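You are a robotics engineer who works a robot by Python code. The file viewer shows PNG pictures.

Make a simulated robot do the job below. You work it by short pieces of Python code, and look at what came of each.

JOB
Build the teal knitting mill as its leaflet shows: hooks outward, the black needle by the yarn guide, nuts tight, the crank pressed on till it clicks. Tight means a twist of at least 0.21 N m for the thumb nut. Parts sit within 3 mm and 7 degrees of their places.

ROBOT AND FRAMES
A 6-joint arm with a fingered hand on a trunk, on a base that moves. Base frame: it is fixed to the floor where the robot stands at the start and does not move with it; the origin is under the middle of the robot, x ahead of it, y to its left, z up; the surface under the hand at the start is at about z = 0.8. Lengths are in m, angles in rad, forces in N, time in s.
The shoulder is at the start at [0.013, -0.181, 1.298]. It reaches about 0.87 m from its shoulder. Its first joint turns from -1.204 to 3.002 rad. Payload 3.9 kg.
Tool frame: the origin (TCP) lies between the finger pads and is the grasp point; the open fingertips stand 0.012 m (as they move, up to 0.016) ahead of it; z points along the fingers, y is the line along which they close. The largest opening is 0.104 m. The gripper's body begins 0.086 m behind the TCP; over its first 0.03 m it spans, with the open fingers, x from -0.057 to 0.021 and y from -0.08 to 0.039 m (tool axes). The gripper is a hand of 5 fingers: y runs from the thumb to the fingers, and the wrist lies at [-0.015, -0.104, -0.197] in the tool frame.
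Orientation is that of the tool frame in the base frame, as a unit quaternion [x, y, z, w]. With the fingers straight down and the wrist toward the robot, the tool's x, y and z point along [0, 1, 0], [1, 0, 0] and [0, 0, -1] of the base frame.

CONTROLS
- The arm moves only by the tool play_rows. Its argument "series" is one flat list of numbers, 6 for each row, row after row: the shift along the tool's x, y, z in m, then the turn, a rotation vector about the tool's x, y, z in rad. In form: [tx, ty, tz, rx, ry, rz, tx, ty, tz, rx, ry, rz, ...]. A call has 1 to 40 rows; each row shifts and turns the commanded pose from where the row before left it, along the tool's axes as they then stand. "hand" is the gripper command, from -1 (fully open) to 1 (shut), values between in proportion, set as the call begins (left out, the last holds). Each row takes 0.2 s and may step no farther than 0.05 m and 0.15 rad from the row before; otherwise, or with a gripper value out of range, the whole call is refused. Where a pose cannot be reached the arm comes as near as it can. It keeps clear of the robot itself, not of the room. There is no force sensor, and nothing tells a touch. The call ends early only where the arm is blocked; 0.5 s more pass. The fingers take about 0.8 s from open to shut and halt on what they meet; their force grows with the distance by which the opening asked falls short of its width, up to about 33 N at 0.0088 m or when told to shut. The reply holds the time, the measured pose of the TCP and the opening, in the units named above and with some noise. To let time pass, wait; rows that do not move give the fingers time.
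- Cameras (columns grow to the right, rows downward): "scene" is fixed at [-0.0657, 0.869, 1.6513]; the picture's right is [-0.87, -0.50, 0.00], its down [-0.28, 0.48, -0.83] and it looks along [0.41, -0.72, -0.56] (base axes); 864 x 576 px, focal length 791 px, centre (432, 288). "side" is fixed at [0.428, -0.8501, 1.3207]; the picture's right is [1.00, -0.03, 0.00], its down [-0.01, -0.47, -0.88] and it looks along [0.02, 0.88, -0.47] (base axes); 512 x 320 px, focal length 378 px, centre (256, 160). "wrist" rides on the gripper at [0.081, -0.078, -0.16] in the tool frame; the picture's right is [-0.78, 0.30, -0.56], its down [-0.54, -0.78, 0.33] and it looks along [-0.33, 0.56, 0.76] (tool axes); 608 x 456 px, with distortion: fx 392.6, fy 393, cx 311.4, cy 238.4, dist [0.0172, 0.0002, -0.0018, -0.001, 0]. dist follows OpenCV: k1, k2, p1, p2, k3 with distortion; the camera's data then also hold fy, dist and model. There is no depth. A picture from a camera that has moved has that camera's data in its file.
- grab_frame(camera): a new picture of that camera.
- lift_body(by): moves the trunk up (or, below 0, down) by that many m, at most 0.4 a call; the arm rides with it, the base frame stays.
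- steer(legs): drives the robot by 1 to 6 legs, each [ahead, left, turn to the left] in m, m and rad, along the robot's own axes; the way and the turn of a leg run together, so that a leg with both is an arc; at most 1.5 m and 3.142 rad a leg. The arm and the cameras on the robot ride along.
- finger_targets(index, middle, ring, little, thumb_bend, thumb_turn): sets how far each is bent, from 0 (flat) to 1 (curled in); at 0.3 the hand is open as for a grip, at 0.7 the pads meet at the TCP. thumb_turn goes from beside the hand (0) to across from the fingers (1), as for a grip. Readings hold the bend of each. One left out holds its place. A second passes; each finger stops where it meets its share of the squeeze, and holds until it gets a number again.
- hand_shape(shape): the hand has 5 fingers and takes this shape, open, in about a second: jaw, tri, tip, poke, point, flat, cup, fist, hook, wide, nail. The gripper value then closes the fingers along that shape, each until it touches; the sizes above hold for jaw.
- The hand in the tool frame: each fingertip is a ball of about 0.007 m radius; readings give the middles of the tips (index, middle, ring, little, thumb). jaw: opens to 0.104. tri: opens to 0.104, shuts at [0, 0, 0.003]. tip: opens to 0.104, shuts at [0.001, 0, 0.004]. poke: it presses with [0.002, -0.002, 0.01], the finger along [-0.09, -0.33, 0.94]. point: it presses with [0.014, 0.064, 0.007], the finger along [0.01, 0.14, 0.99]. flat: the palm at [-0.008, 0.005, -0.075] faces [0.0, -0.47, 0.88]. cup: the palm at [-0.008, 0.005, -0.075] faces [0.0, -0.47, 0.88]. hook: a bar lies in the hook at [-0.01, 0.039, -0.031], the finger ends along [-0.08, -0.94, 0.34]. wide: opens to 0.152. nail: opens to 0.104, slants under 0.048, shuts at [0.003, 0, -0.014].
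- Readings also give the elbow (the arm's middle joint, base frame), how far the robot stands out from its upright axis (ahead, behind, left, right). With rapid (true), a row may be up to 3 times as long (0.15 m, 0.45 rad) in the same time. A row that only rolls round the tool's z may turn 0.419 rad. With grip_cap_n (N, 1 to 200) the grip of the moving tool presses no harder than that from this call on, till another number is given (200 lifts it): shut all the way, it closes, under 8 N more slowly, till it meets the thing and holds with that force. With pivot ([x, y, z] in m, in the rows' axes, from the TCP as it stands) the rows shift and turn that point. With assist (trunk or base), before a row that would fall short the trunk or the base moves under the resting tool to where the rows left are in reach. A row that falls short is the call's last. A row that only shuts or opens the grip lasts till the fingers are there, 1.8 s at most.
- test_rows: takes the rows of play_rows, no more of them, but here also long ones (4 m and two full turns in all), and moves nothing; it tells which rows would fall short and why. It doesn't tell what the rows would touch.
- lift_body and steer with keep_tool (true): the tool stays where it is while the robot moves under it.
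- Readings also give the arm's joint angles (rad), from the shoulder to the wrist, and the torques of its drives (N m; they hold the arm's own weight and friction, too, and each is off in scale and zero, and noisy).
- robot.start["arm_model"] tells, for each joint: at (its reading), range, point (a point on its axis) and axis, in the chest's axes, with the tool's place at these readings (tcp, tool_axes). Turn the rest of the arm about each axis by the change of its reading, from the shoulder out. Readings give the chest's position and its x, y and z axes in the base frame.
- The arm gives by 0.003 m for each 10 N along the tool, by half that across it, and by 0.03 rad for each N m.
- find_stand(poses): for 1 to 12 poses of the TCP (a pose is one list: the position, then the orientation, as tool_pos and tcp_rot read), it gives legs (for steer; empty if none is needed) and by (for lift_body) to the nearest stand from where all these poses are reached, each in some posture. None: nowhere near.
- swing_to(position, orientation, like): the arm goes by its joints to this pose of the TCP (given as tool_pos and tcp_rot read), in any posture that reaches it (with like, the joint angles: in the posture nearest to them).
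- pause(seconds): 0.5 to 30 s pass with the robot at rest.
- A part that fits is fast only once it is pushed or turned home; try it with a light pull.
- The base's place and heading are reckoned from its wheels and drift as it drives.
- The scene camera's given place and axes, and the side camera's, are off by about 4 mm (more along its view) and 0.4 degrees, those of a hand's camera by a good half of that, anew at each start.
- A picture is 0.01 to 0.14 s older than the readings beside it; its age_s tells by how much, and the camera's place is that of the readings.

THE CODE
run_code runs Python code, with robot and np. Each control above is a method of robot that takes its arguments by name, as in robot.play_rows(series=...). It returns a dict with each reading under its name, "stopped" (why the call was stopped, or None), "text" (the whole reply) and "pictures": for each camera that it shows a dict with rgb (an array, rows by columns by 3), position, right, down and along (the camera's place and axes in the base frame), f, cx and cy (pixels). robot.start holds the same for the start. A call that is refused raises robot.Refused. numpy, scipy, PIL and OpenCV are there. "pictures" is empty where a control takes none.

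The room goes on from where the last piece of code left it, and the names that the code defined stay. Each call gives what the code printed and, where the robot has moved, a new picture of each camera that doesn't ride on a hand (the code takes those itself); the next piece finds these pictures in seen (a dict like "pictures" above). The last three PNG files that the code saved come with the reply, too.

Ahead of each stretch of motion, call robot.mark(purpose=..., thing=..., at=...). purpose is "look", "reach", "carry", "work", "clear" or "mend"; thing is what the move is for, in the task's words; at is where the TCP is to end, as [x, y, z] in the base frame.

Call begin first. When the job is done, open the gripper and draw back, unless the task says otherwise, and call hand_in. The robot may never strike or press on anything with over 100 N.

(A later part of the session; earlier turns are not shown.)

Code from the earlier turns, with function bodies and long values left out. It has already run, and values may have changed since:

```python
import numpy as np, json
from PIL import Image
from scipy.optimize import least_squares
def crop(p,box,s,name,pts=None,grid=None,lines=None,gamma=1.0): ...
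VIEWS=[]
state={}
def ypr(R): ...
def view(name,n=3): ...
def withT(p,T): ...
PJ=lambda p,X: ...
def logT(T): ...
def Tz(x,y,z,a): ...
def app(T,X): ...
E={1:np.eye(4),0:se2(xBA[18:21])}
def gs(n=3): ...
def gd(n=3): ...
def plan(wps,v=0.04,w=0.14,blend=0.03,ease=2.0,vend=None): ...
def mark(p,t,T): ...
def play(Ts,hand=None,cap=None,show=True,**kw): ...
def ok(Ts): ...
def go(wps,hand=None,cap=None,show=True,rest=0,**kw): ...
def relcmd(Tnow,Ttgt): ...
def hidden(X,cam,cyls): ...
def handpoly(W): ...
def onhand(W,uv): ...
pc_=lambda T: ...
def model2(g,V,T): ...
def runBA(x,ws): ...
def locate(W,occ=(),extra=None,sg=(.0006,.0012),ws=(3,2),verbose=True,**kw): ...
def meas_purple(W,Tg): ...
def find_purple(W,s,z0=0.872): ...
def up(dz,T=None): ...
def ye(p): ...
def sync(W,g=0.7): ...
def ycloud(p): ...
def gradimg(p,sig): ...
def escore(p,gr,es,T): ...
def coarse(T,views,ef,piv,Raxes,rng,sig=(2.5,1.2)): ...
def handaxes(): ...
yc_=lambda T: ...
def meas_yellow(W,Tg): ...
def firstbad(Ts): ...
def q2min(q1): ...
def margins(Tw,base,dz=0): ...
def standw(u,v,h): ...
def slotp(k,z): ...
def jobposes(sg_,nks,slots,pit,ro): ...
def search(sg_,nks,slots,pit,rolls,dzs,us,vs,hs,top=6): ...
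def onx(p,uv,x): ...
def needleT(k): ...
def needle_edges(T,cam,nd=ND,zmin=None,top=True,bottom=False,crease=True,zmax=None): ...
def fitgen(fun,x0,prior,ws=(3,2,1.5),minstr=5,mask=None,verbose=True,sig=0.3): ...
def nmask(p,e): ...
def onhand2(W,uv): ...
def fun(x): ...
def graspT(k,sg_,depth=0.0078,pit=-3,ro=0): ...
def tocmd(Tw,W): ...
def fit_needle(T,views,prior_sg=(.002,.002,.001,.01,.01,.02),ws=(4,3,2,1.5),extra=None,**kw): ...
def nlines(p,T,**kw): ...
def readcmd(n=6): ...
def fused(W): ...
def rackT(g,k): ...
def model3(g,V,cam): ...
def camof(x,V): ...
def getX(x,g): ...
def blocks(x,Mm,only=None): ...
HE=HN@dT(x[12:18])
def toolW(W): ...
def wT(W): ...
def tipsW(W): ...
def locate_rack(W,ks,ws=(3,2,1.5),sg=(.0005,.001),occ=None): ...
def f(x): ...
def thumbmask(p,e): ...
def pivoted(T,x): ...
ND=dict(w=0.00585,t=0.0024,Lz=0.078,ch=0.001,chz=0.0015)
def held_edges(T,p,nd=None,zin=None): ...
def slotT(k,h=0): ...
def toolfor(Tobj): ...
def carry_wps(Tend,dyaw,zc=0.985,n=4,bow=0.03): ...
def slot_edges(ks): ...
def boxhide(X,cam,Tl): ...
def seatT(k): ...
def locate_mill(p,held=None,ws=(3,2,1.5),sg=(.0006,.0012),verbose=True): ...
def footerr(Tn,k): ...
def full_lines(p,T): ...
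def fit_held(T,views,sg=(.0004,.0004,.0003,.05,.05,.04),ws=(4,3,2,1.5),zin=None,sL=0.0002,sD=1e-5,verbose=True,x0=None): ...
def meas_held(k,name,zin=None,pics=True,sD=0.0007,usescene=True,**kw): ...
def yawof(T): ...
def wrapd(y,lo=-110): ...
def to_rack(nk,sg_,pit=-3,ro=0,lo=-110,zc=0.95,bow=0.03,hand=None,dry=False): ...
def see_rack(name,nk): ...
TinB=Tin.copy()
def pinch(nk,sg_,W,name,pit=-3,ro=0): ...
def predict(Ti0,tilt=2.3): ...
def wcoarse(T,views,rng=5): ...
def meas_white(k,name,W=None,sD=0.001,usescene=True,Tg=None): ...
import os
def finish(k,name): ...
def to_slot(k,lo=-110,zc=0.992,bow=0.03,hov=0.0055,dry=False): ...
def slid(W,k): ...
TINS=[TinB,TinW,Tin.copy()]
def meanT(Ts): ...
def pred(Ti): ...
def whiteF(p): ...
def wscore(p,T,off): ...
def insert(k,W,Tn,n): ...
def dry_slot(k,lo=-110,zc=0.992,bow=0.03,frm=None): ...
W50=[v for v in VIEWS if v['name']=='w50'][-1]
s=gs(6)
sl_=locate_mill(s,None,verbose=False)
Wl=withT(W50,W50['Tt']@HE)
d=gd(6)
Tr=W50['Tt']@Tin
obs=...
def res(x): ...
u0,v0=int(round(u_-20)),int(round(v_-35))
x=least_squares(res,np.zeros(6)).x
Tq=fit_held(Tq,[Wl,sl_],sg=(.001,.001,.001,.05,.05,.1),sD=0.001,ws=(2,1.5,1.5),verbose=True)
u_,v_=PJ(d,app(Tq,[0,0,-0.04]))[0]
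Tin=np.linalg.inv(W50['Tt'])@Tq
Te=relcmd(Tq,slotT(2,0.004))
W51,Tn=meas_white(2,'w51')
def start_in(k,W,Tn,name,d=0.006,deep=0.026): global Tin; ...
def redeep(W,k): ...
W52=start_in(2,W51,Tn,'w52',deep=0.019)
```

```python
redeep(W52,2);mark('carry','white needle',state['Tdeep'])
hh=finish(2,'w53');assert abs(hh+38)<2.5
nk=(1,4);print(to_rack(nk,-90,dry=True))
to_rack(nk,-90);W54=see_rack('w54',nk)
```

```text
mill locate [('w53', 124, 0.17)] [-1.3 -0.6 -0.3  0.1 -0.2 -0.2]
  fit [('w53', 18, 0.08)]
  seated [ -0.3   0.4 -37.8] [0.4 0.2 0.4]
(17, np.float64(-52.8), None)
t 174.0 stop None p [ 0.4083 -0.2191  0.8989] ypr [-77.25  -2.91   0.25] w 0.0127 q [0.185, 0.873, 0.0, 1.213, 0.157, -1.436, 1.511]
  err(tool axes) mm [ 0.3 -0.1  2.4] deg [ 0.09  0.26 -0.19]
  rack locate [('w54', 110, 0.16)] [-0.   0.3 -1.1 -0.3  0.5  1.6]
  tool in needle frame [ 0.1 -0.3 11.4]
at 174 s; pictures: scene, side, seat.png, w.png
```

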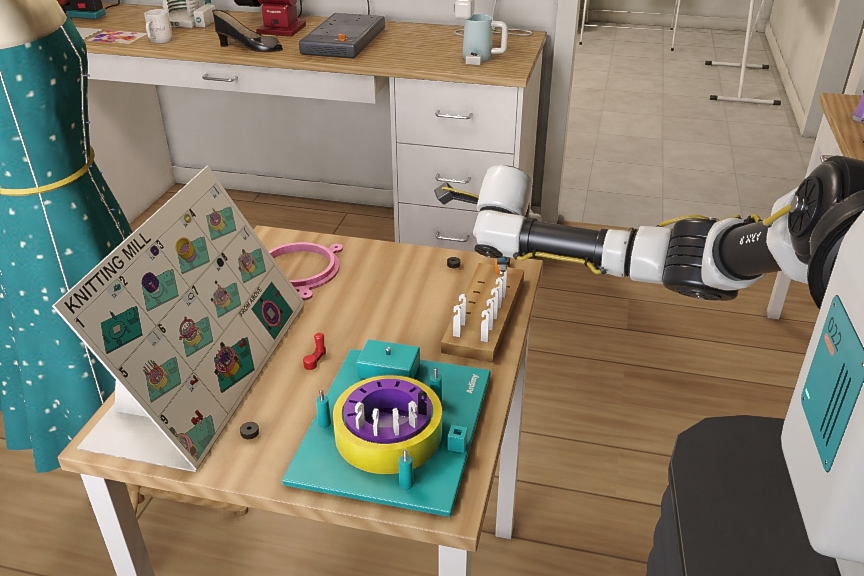

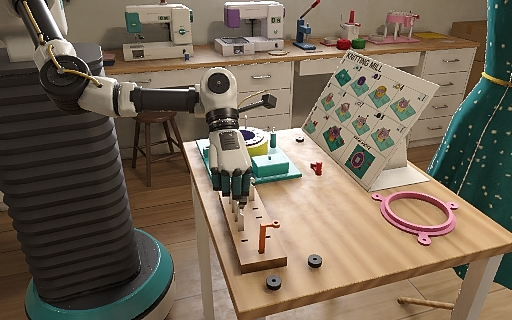

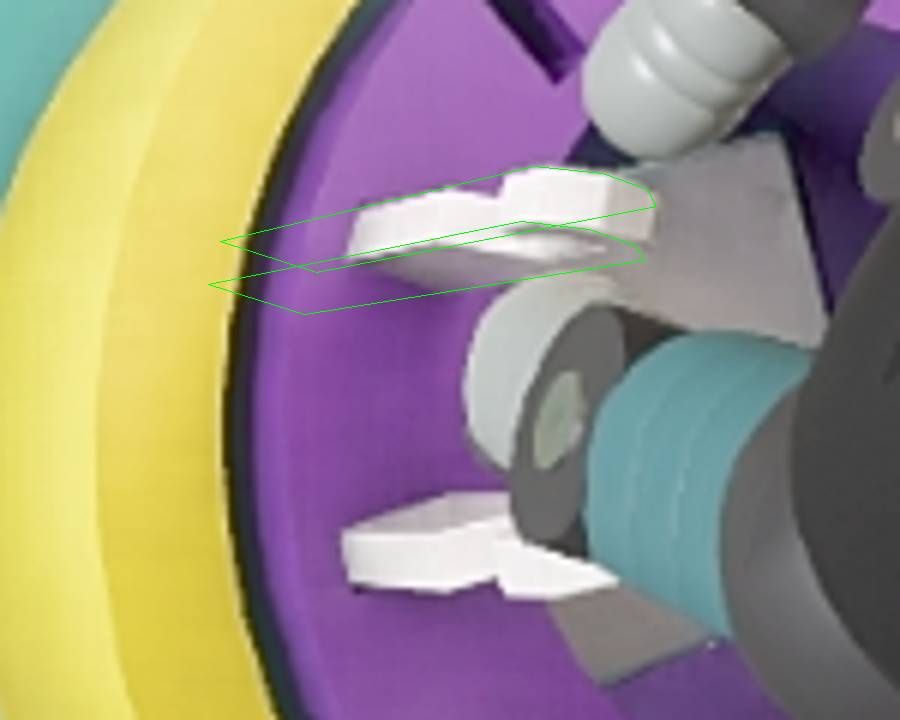

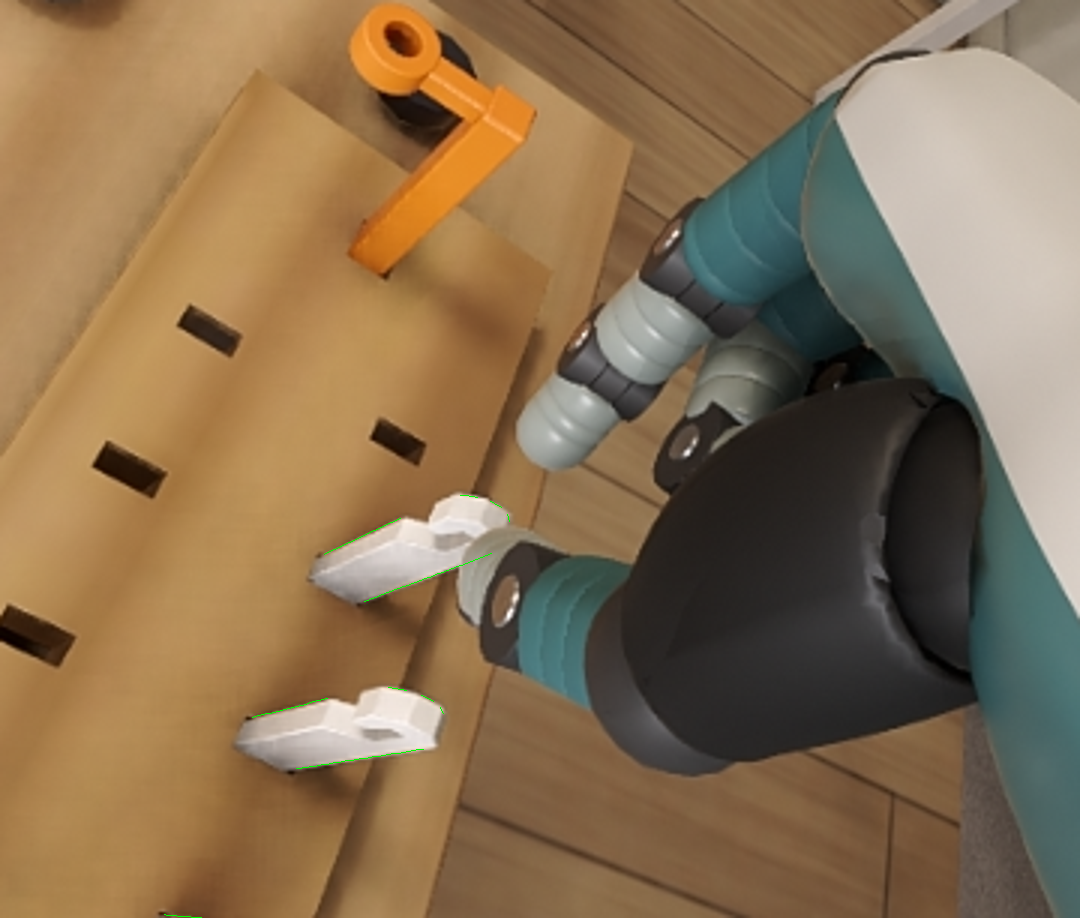

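```python
W55,Ti0=pinch(nk,-90,W54,'w55');Tin=pred(Ti0);os.rename('w.png','g.png')
print(to_slot(1,dry=True));to_slot(1,hov=0.005)
W56,Tn=meas_white(1,'w56',usescene=False)
```

```text
t 176.4 stop None p [ 0.4089 -0.2193  0.8822] ypr [-77.24  -2.98  -0.22] w 0.0 q [0.209, 0.829, 0.0, 1.147, 0.108, -1.395, 1.497]
  err(tool axes) mm [ 0.9  0.7 -0.1] deg [ 0.15  0.07 -0.3 ]
  bend [0.68, 0.96, 0.98, 0.99, 0.7, 1.0] tips [[0.0006, 0.0084, 0.0046], [-0.0073, -0.0035, -0.0522], [-0.0249, -0.0071, -0.0603], [-0.0359, -0.0082, -0.0658], [0.0002, -0.0075, 0.003]]
  rack locate [('w55', 62, 0.08)] [ 0.7 -0.8 -1.2  0.4  0.   0.4]
  fit [('w55', 30, 0.14)]
  needle moved [ 0.36 -0.64 -0.   -0.17  0.47  0.63]  in hand vs black [-0.9  -1.15 -3.27 -2.57  0.27 -0.78]
(20, np.float64(32.06000000000002), None)
t 180.8 stop None p [0.4436 0.2087 0.9457] ypr [-45.53  -3.74  -0.54] w 0.0 q [0.51, -0.047, 0.0, 1.438, -0.693, -1.607, 1.025]
  err(tool axes) mm [-0.8 -1.   0.1] deg [0.42 0.02 0.05]
  mill locate [('w56', 132, 0.24)] [-1.  -0.9  0.2  0.2 -0.4  0. ]
  coarse [ 0.76 -1.5  -0.8   0.76] [-0.07  0.03 -0.2  -0.19 -0.45]
  coarse foot [-0.38 -1.01  3.15] [-1.4  0.3 -0.1]
  foot (radial,tang,height) [-0.5  -1.07  3.31] [-0.9  0.6  3.6] [('w56', 95, 0.08)] x [ 5.400e-01 -3.800e-01  1.700e-01  3.030e+00  9.660e+00  6.372e+01
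 -0.000e+00  6.000e-02  0.000e+00  0.000e+00] 
  vs prior [ 0.17 -0.36 -0.03 -1.37  0.65  3.65]
at 181 s; pictures: scene, side, g.png, w.png
```

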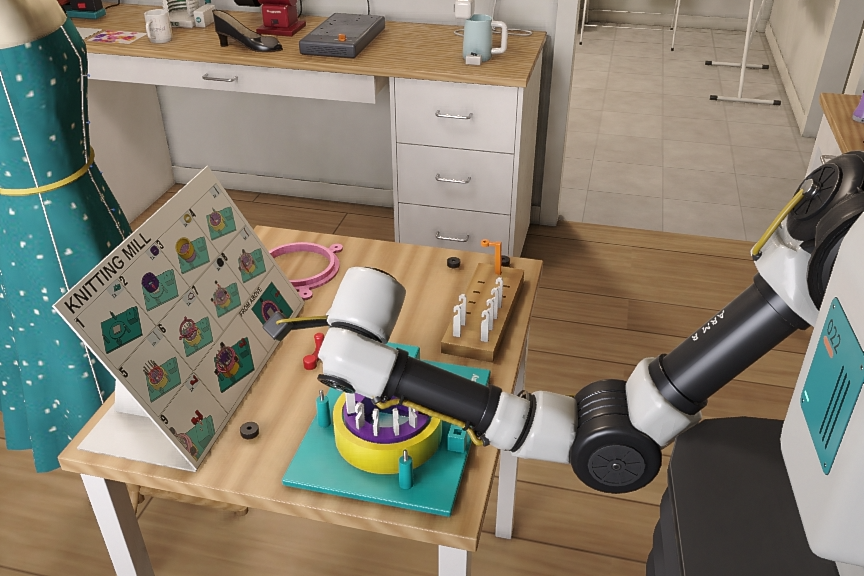

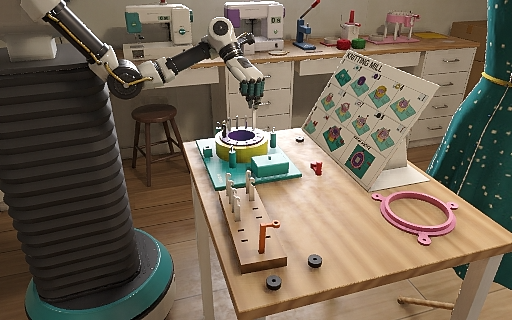

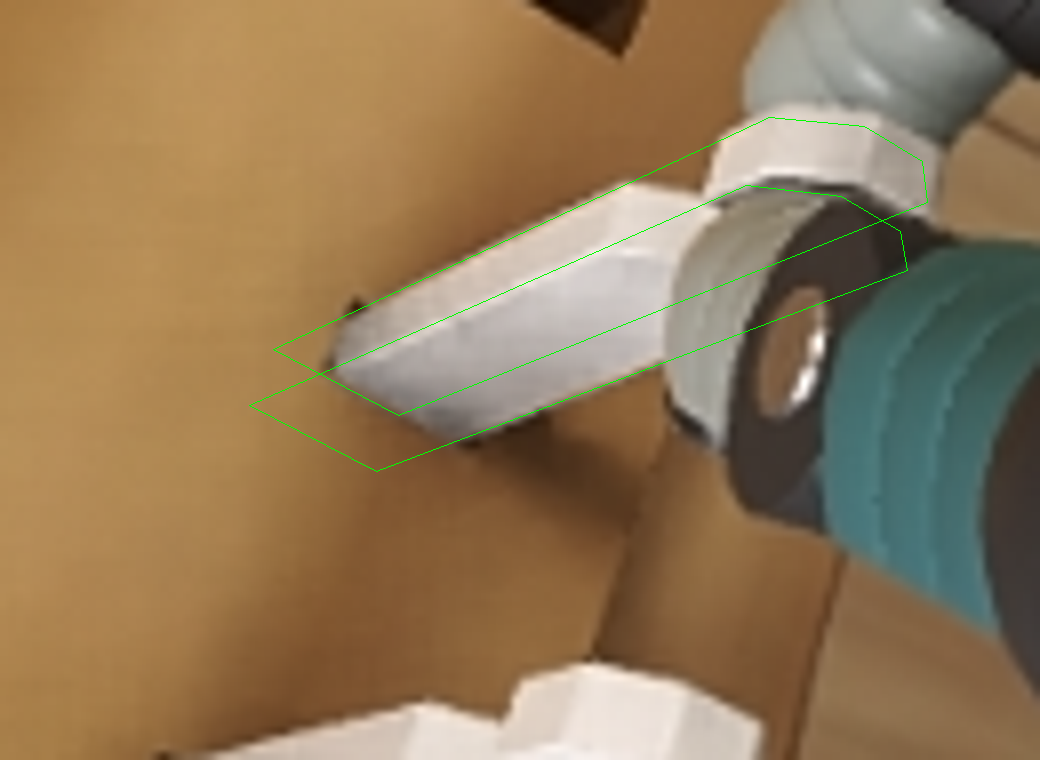

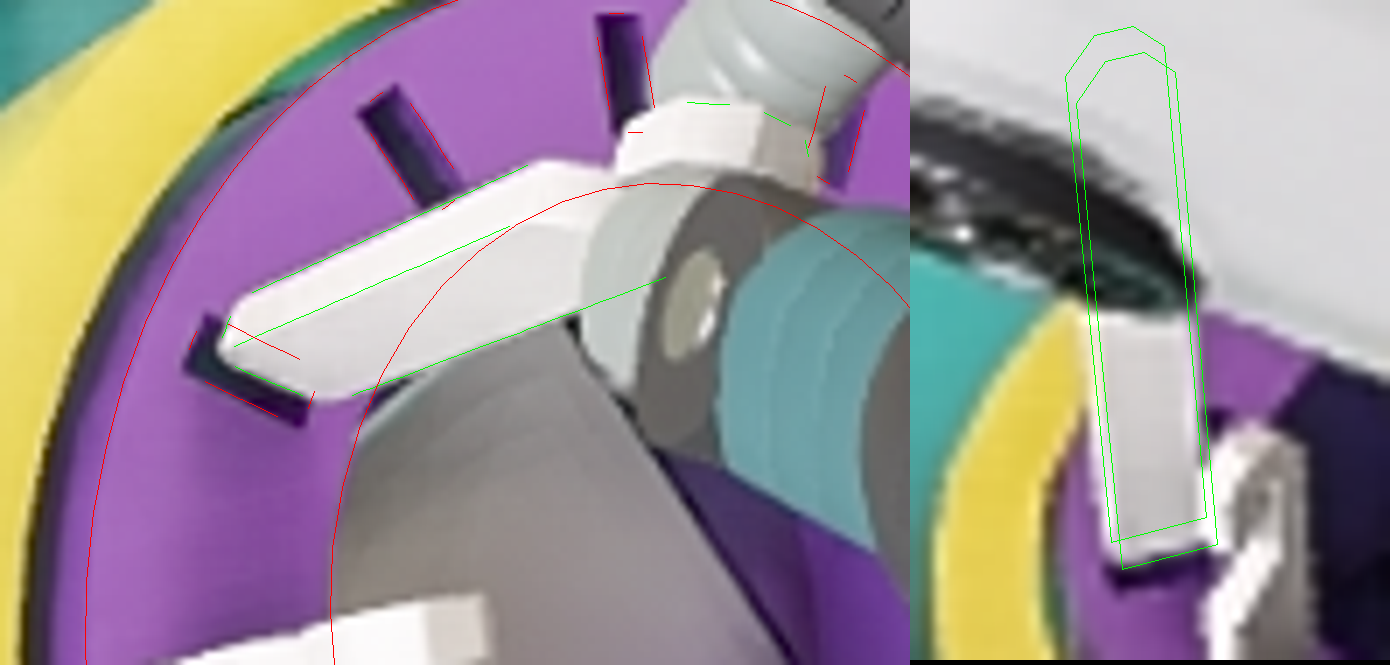

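```python
W56,Tn=meas_white(1,'w56',W56,usescene=True,sD=0.002)
```

```text
mill locate [('w56', 133, 0.21)] [-1.  -0.9  0.1  0.1 -0.4  0. ]
  coarse [ 1.03 -1.5  -0.8   1.04] [-0.25  0.21  0.39  0.16 -0.84]
  coarse foot [-0.01 -0.78  3.75] [-1.4  0.  -0.1]
  foot (radial,tang,height) [ 0.34 -0.25  5.37] [-1.1  0.6  3.4] [('w56', 94, 0.08), ('scene', 51, 0.17)] x [ 6.700e-01 -2.700e-01  1.700e-01 -3.380e+00  1.255e+01  6.086e+01
 -1.000e-02  1.000e-02  1.810e+00  2.300e-01] 
  vs prior [ 1.12  0.69  2.   -1.52  0.73  3.49]
at 181 s; pictures: w.png
```

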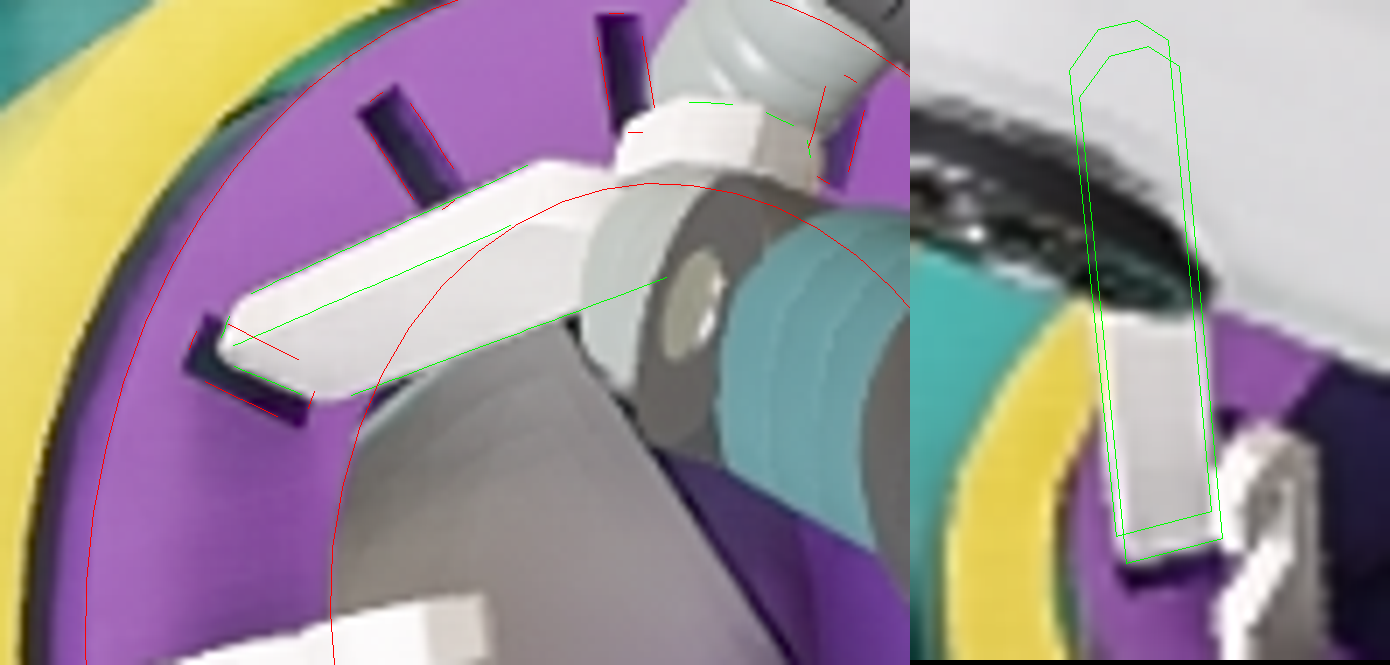

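```python
def halfyaw(Tn,k,f=0.5):
    y=footerr(Tn,k)[1][2];return Tn@Tz(0,0,0,np.radians(-y*f))
def insert(k,W,Tn,n):
    W2=start_in(k,W,halfyaw(Tn,k),'w%d'%n);os.rename('w.png','in.png');e=slid(W2,k)
    assert e[0][2]<-4.3 and np.abs(e[0][:2]).max()<1.5,'not in'
    redeep(W2,k);TINS.append(Tin.copy())
    h=finish(k,'w%d'%(n+1));assert abs(h+38)<2.5,'not seated'
insert(1,W56,Tn,57)
nk=(1,3);print(to_rack(nk,-90,dry=True))
to_rack(nk,-90);W59=see_rack('w59',nk)
```

```text
tool - cmd (world mm) [-2.5  0.6 -0.6]
  mill locate [('w57', 133, 0.21)] [-1.3 -0.4  0.8  0.2 -0.1  0.1]
  rigid [ 0.34 -0.76 -6.07] [-0.2 -0.1  0.3]
  in slot [-0.5  -0.49 -4.89] [0.3 0.8 1.2] moved in hand [ 0.4 -0.3  1.2  0.5  0.9  1. ] [('w57', 73, 0.13)]
  mill locate [('w58', 139, 0.22)] [-1.9 -0.3 -0.2 -0.2 -0.3 -0.1]
  fit [('w58', 22, 0.16)]
  seated [ -0.4   0.2 -37.1] [0.  0.1 0.1]
(15, np.float64(-30.229999999999997), None)
t 188.5 stop None p [ 0.3995 -0.1859  0.9001] ypr [-7.748e+01 -2.760e+00 -7.000e-02] w 0.0116 q [0.145, 0.843, 0.0, 1.337, 0.136, -1.536, 1.564]
  err(tool axes) mm [-1.1 -0.3  1.2] deg [ 0.24 -0.07  0.05]
  rack locate [('w59', 195, 0.18)] [-0.2 -1.  -0.5 -0.5  1.   3.1]
  tool in needle frame [-0.6  1.4 11.8]
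at 188 s; pictures: scene, side, in.png, seat.png, w.png
```

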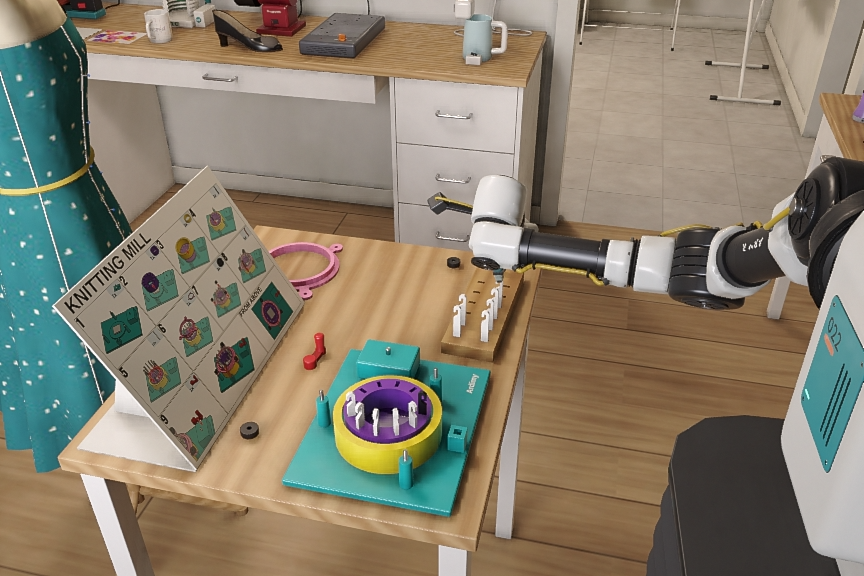

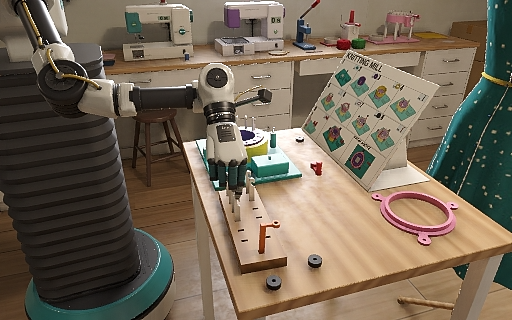

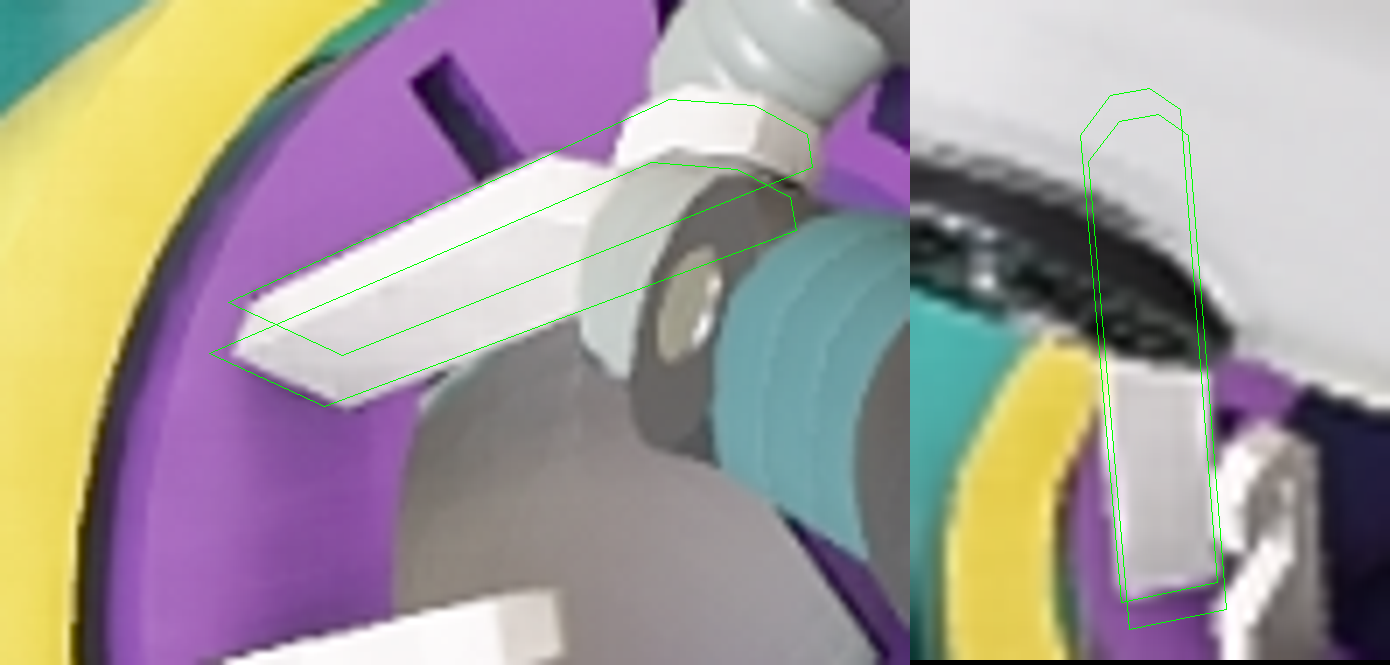

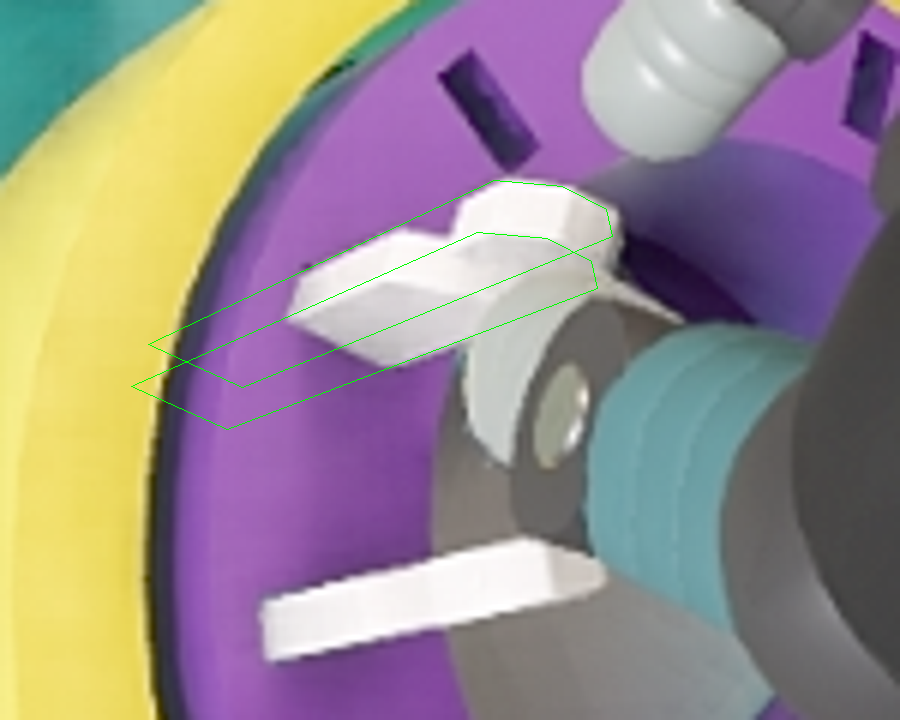

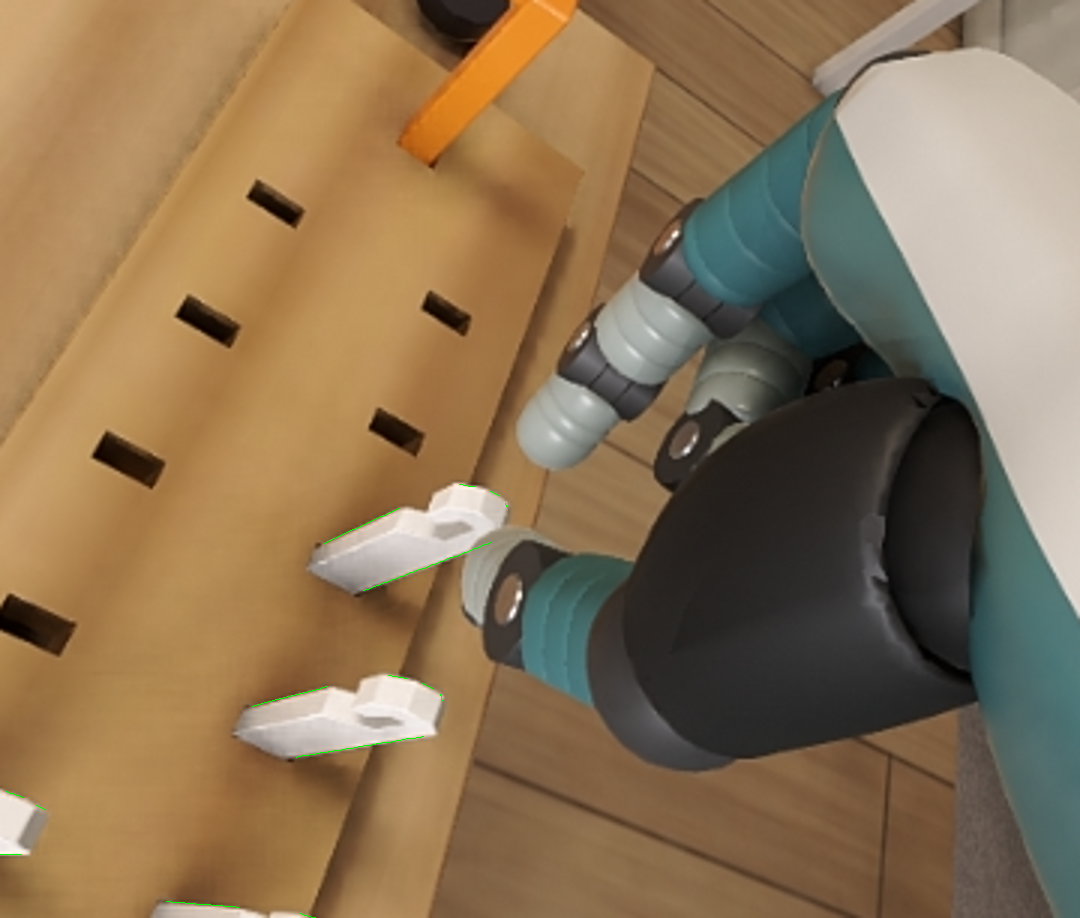

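```python
Tin=meanT(TINS[1:])
print(dry_slot(11,lo=-170));print(dry_slot(7));print(dry_slot(8))
W60,Ti0=pinch(nk,-90,W59,'w60');Tin=pred(Ti0);os.rename('w.png','g.png')
print(to_slot(0,dry=True));to_slot(0,hov=0.006)
W61,Tn=meas_white(0,'w61',usescene=False)
```

```text
(11, 'row 11, 12 (row 11: joint 5 at its end (1 is at the shoulder); short by 0.04 m and 0.07 rad; another posture of the arm reaches the last pose; with assist the robot looks for a place from which the rows are in reach)', (np.float64(0.035), np.float64(0.0), np.float64(0.18), array([ 0.94,  0.06,  0.  ,  0.56, -0.57, -1.88,  2.09])), array([0.02, 0.11]))
(7, "row 7, 8, 9, 10, 11, 12, 13, 28, 29, 30, 31, 32 (row 7: the arm can't take that pose from this posture; short by 0.011 m and 0.122 rad; the last pose is in reach with the trunk moved by -0.1 m; with assist the robot looks for a place from which the rows are in reach)", (np.float64(0.2536), np.float64(0.0), np.float64(0.68), array([ 0.68,  0.5 ,  0.  ,  1.13,  1.11, -2.01, -1.88])), array([-0.21, -0.16]))
(8, "row 7, 8, 9, 10, 11, 12, 13, 27, 28, 29, 30, 31, 32, 33, 34, 35 (row 7: the arm can't take that pose from this posture; short by 0.009 m and 0.122 rad; another posture of the arm reaches the last pose; with assist the robot looks for a place from which the rows are in reach)", (np.float64(0.4613), np.float64(0.0), np.float64(0.4), array([ 1.13,  0.33,  0.  ,  0.3 ,  0.39, -2.01, -2.76])), array([-0.35, -0.2 ]))
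t 190.4 stop None p [ 0.4001 -0.1864  0.8804] ypr [-7.702e+01 -3.110e+00 -1.000e-02] w 0.0014 q [0.157, 0.803, 0.0, 1.274, 0.087, -1.475, 1.553]
  err(tool axes) mm [-1.2 -1.1  1.2] deg [ 0.15 -0.   -0.15]
  bend [0.68, 0.94, 0.96, 0.98, 0.69, 1.0] tips [[0.0008, 0.0079, 0.004], [-0.0095, -0.0038, -0.0484], [-0.0252, -0.0075, -0.0579], [-0.036, -0.0079, -0.0637], [-0.0002, -0.0079, 0.0028]]
  rack locate [('w60', 124, 0.14)] [ 1.5 -0.6 -1.6  1.6  1.1  4.2]
  fit [('w60', 29, 0.16)]
  needle moved [ 0.15 -0.51  0.   -0.34  0.42  0.76]  in hand vs black [-0.88  0.01 -1.72 -2.66  0.5  -0.68]
(19, np.float64(1.2199999999999989), None)
t 194.6 stop None p [0.458  0.1857 0.9473] ypr [-76.08  -3.64  -0.44] w 0.0 q [0.71, -0.009, 0.0, 1.087, -0.738, -1.82, 1.515]
  err(tool axes) mm [-1.3 -1.3  0.2] deg [ 0.14 -0.06  0.14]
  mill locate [('w61', 128, 0.19)] [-1.3 -0.2 -0.3  0.1  0.2  0.5]
  coarse [ 0.85 -1.5  -1.5   0.83] [ 0.41 -0.4  -0.11  0.68  1.06]
  coarse foot [ 1.05 -2.19  6.56] [-1.2 -0.5 -0.2]
  foot (radial,tang,height) [ 1.36 -2.04  6.83] [-0.4 -0.9  0.7] [('w61', 98, 0.06)] x [ 0.06 -0.76  0.29 14.2  -2.67 14.5   0.   -0.04  0.    0.  ] 
  vs prior [-0.01 -1.15  0.17 -0.57 -0.94  0.83]
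at 195 s; pictures: scene, side, g.png, w.png
```

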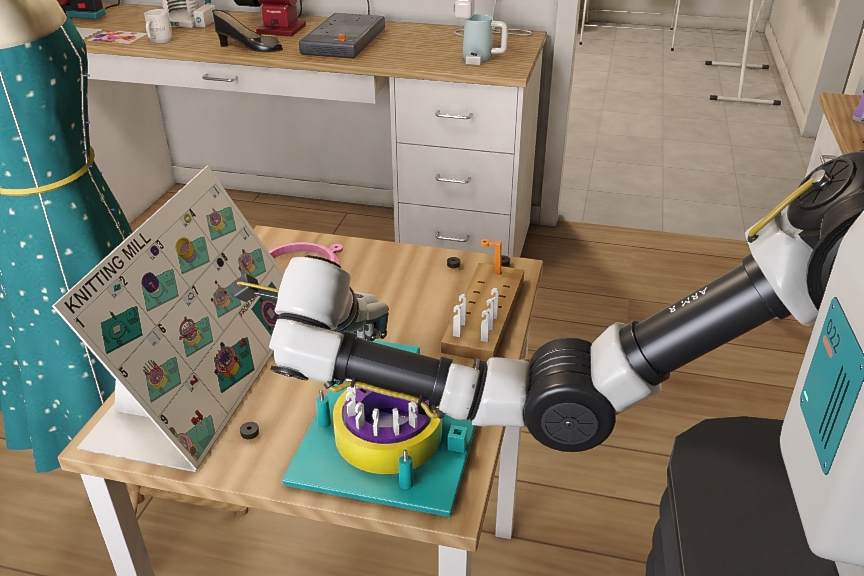

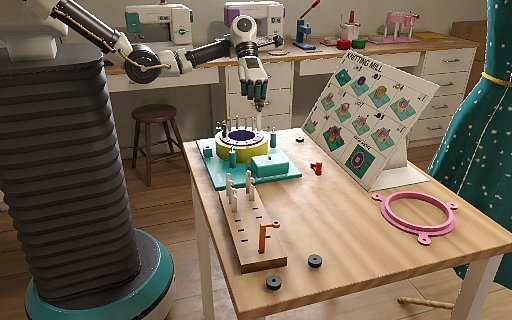

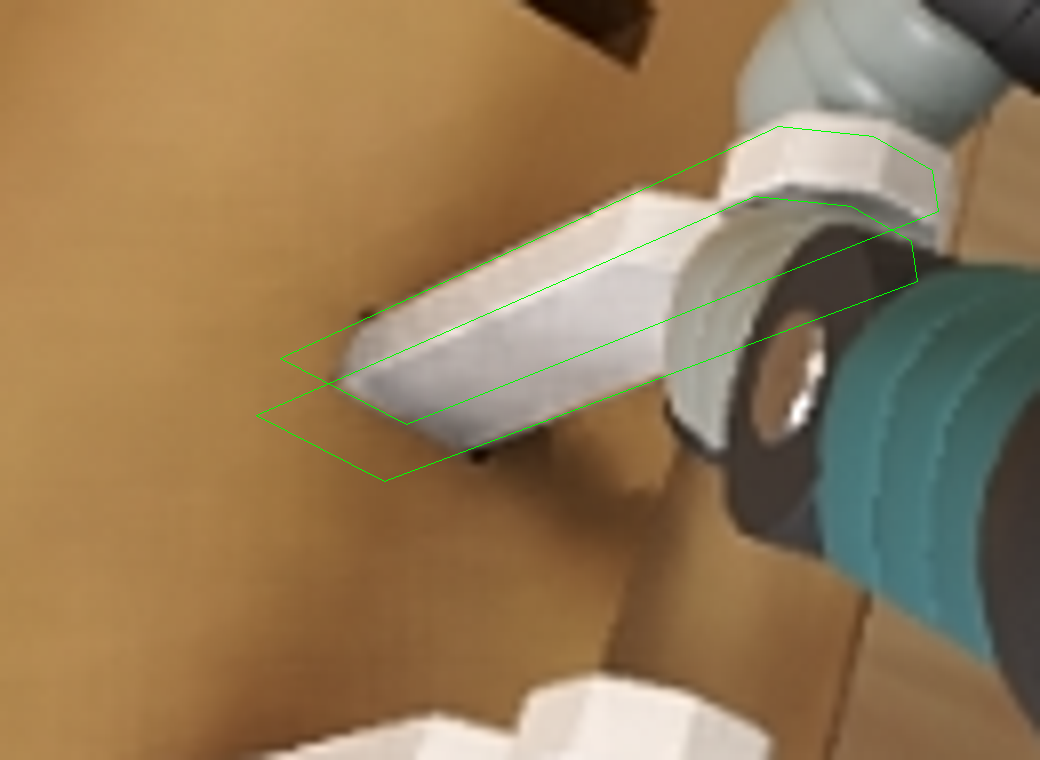

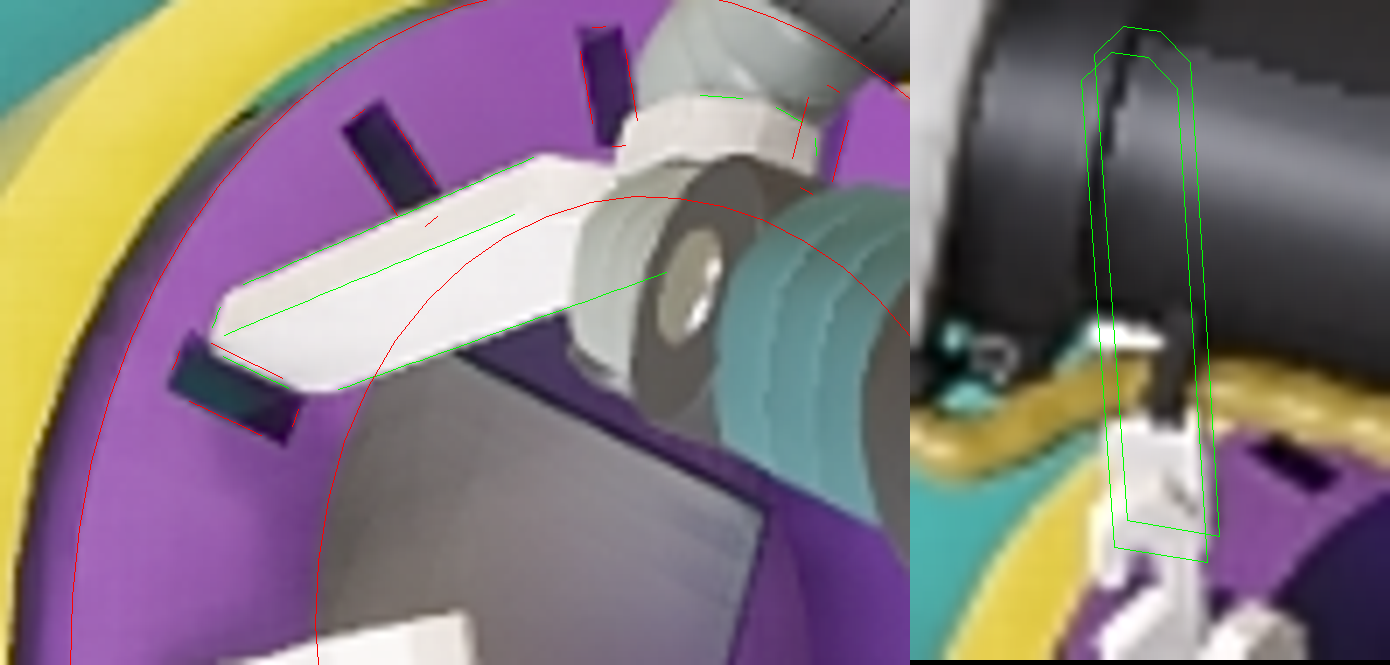

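```python
def trim(k,W,Tn,name,h=0.003,**kw):
    global Tin
    Tin=np.linalg.inv(W['Tt'])@Tn
    T=relcmd(halfyaw(Tn,k),slotT(k,h));play([up(0.001,T),T,T],show=False)
    return meas_white(k,name,**kw)
for T in TINS+[np.linalg.inv(W61['Tt'])@Tn]:print((app(T,[0,0,-0.008])*1000).round(2),(logT(np.linalg.inv(TinB)@T)[3:]*57.3).round(1))
W62,Tn=trim(0,W61,Tn,'w62',usescene=False)
```

```text
[0.53 0.05 1.99] [0. 0. 0.]
[ 0.9  -0.73  3.91] [-0.7 -1.4 -1. ]
[0.05 0.14 3.74] [-2.1  0.1  0.8]
[0.87 0.9  3.98] [-0.8 -0.4  0.9]
[1.17 0.24 2.57] [-2.7  0.2  2. ]
[0.39 1.36 3.54] [-2.1 -1.3  1.5]
  mill locate [('w62', 114, 0.23)] [-1.3 -0.1 -0.4  0.1  0.3  0.5]
  coarse [ 0.85 -0.1  -0.1   0.84] [-0.24  0.09 -0.12 -0.06 -0.04]
  coarse foot [ 1.2  -0.45  3.29] [-0.2 -0.3  0.6]
  foot (radial,tang,height) [ 1.3  -0.49  3.36] [-0.  -0.3  0.6] [('w62', 98, 0.09)] x [ 0.13 -0.23  0.07  3.08  0.43 -0.19  0.   -0.04  0.    0.  ] 
  vs prior [-0.16 -0.11 -0.05  0.01 -0.1  -0.01]
at 195 s; pictures: scene, side, w.png
```

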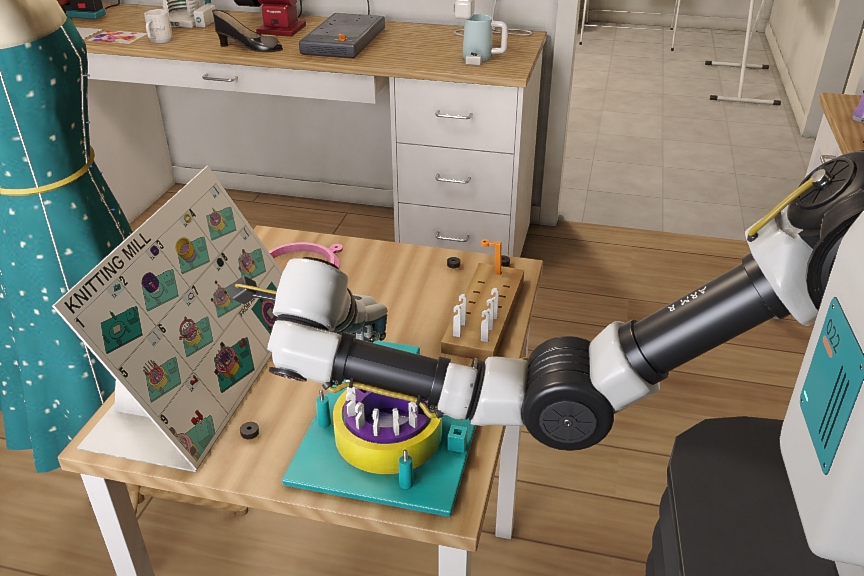

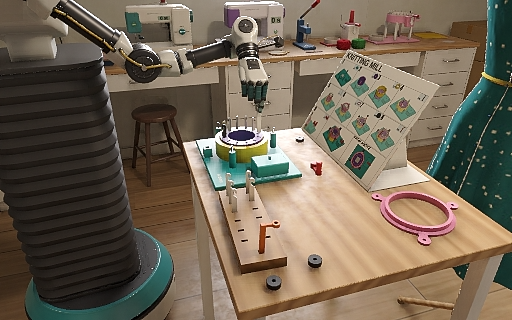

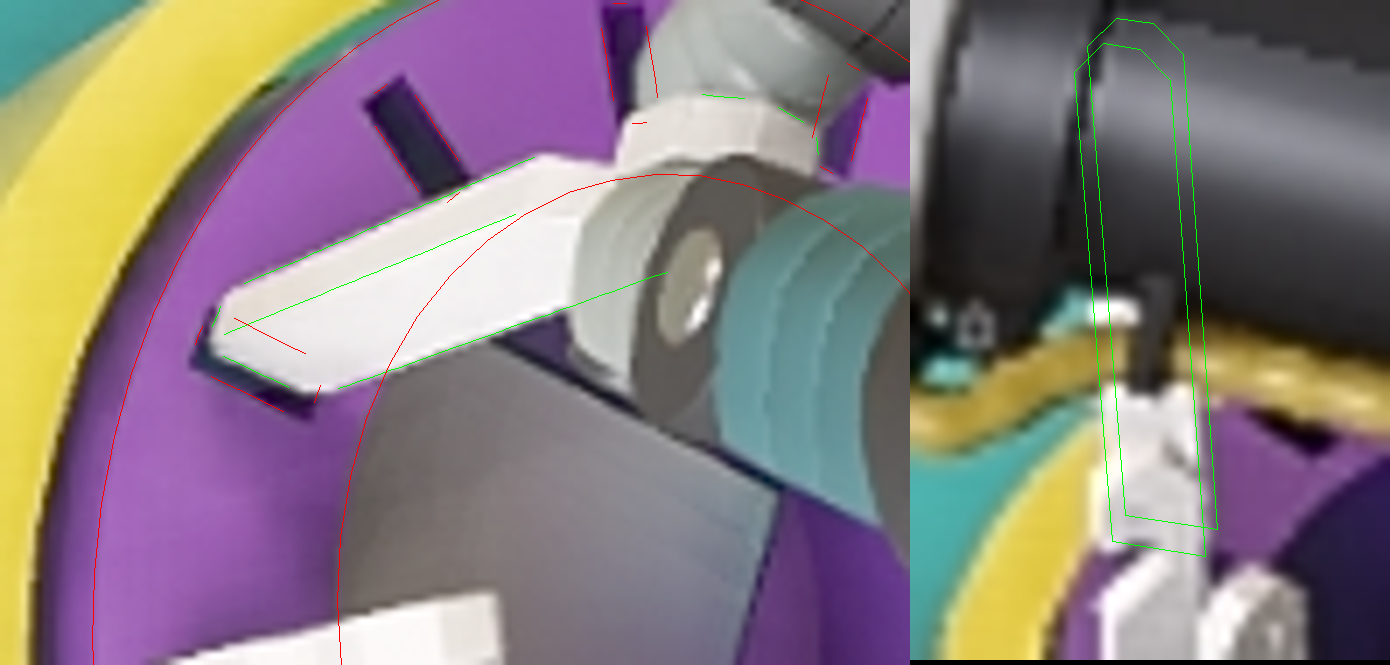

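```python
insert(0,W62,Tn,63)
```

```text
tool - cmd (world mm) [-1.2  0.2  0.5]
  mill locate [('w63', 111, 0.22)] [-1.4 -0.3 -0.6  0.3  0.1  0.2]
  rigid [-0.39  0.56 -6.38] [-0.1  0.2 -0.2]
  in slot [ 0.06  0.35 -6.56] [-0.2 -0.1 -0.6] moved in hand [-0.  -0.  -0.2 -0.1 -0.3 -0.5] [('w63', 73, 0.07)]
  mill locate [('w64', 112, 0.24)] [-2.  -0.3  0.6  0.2  0.2  0.5]
  fit [('w64', 22, 0.11)]
  seated [ -0.3   0.1 -36.8] [-0.   0.1  0.1]
at 200 s; pictures: scene, side, in.png, seat.png
```

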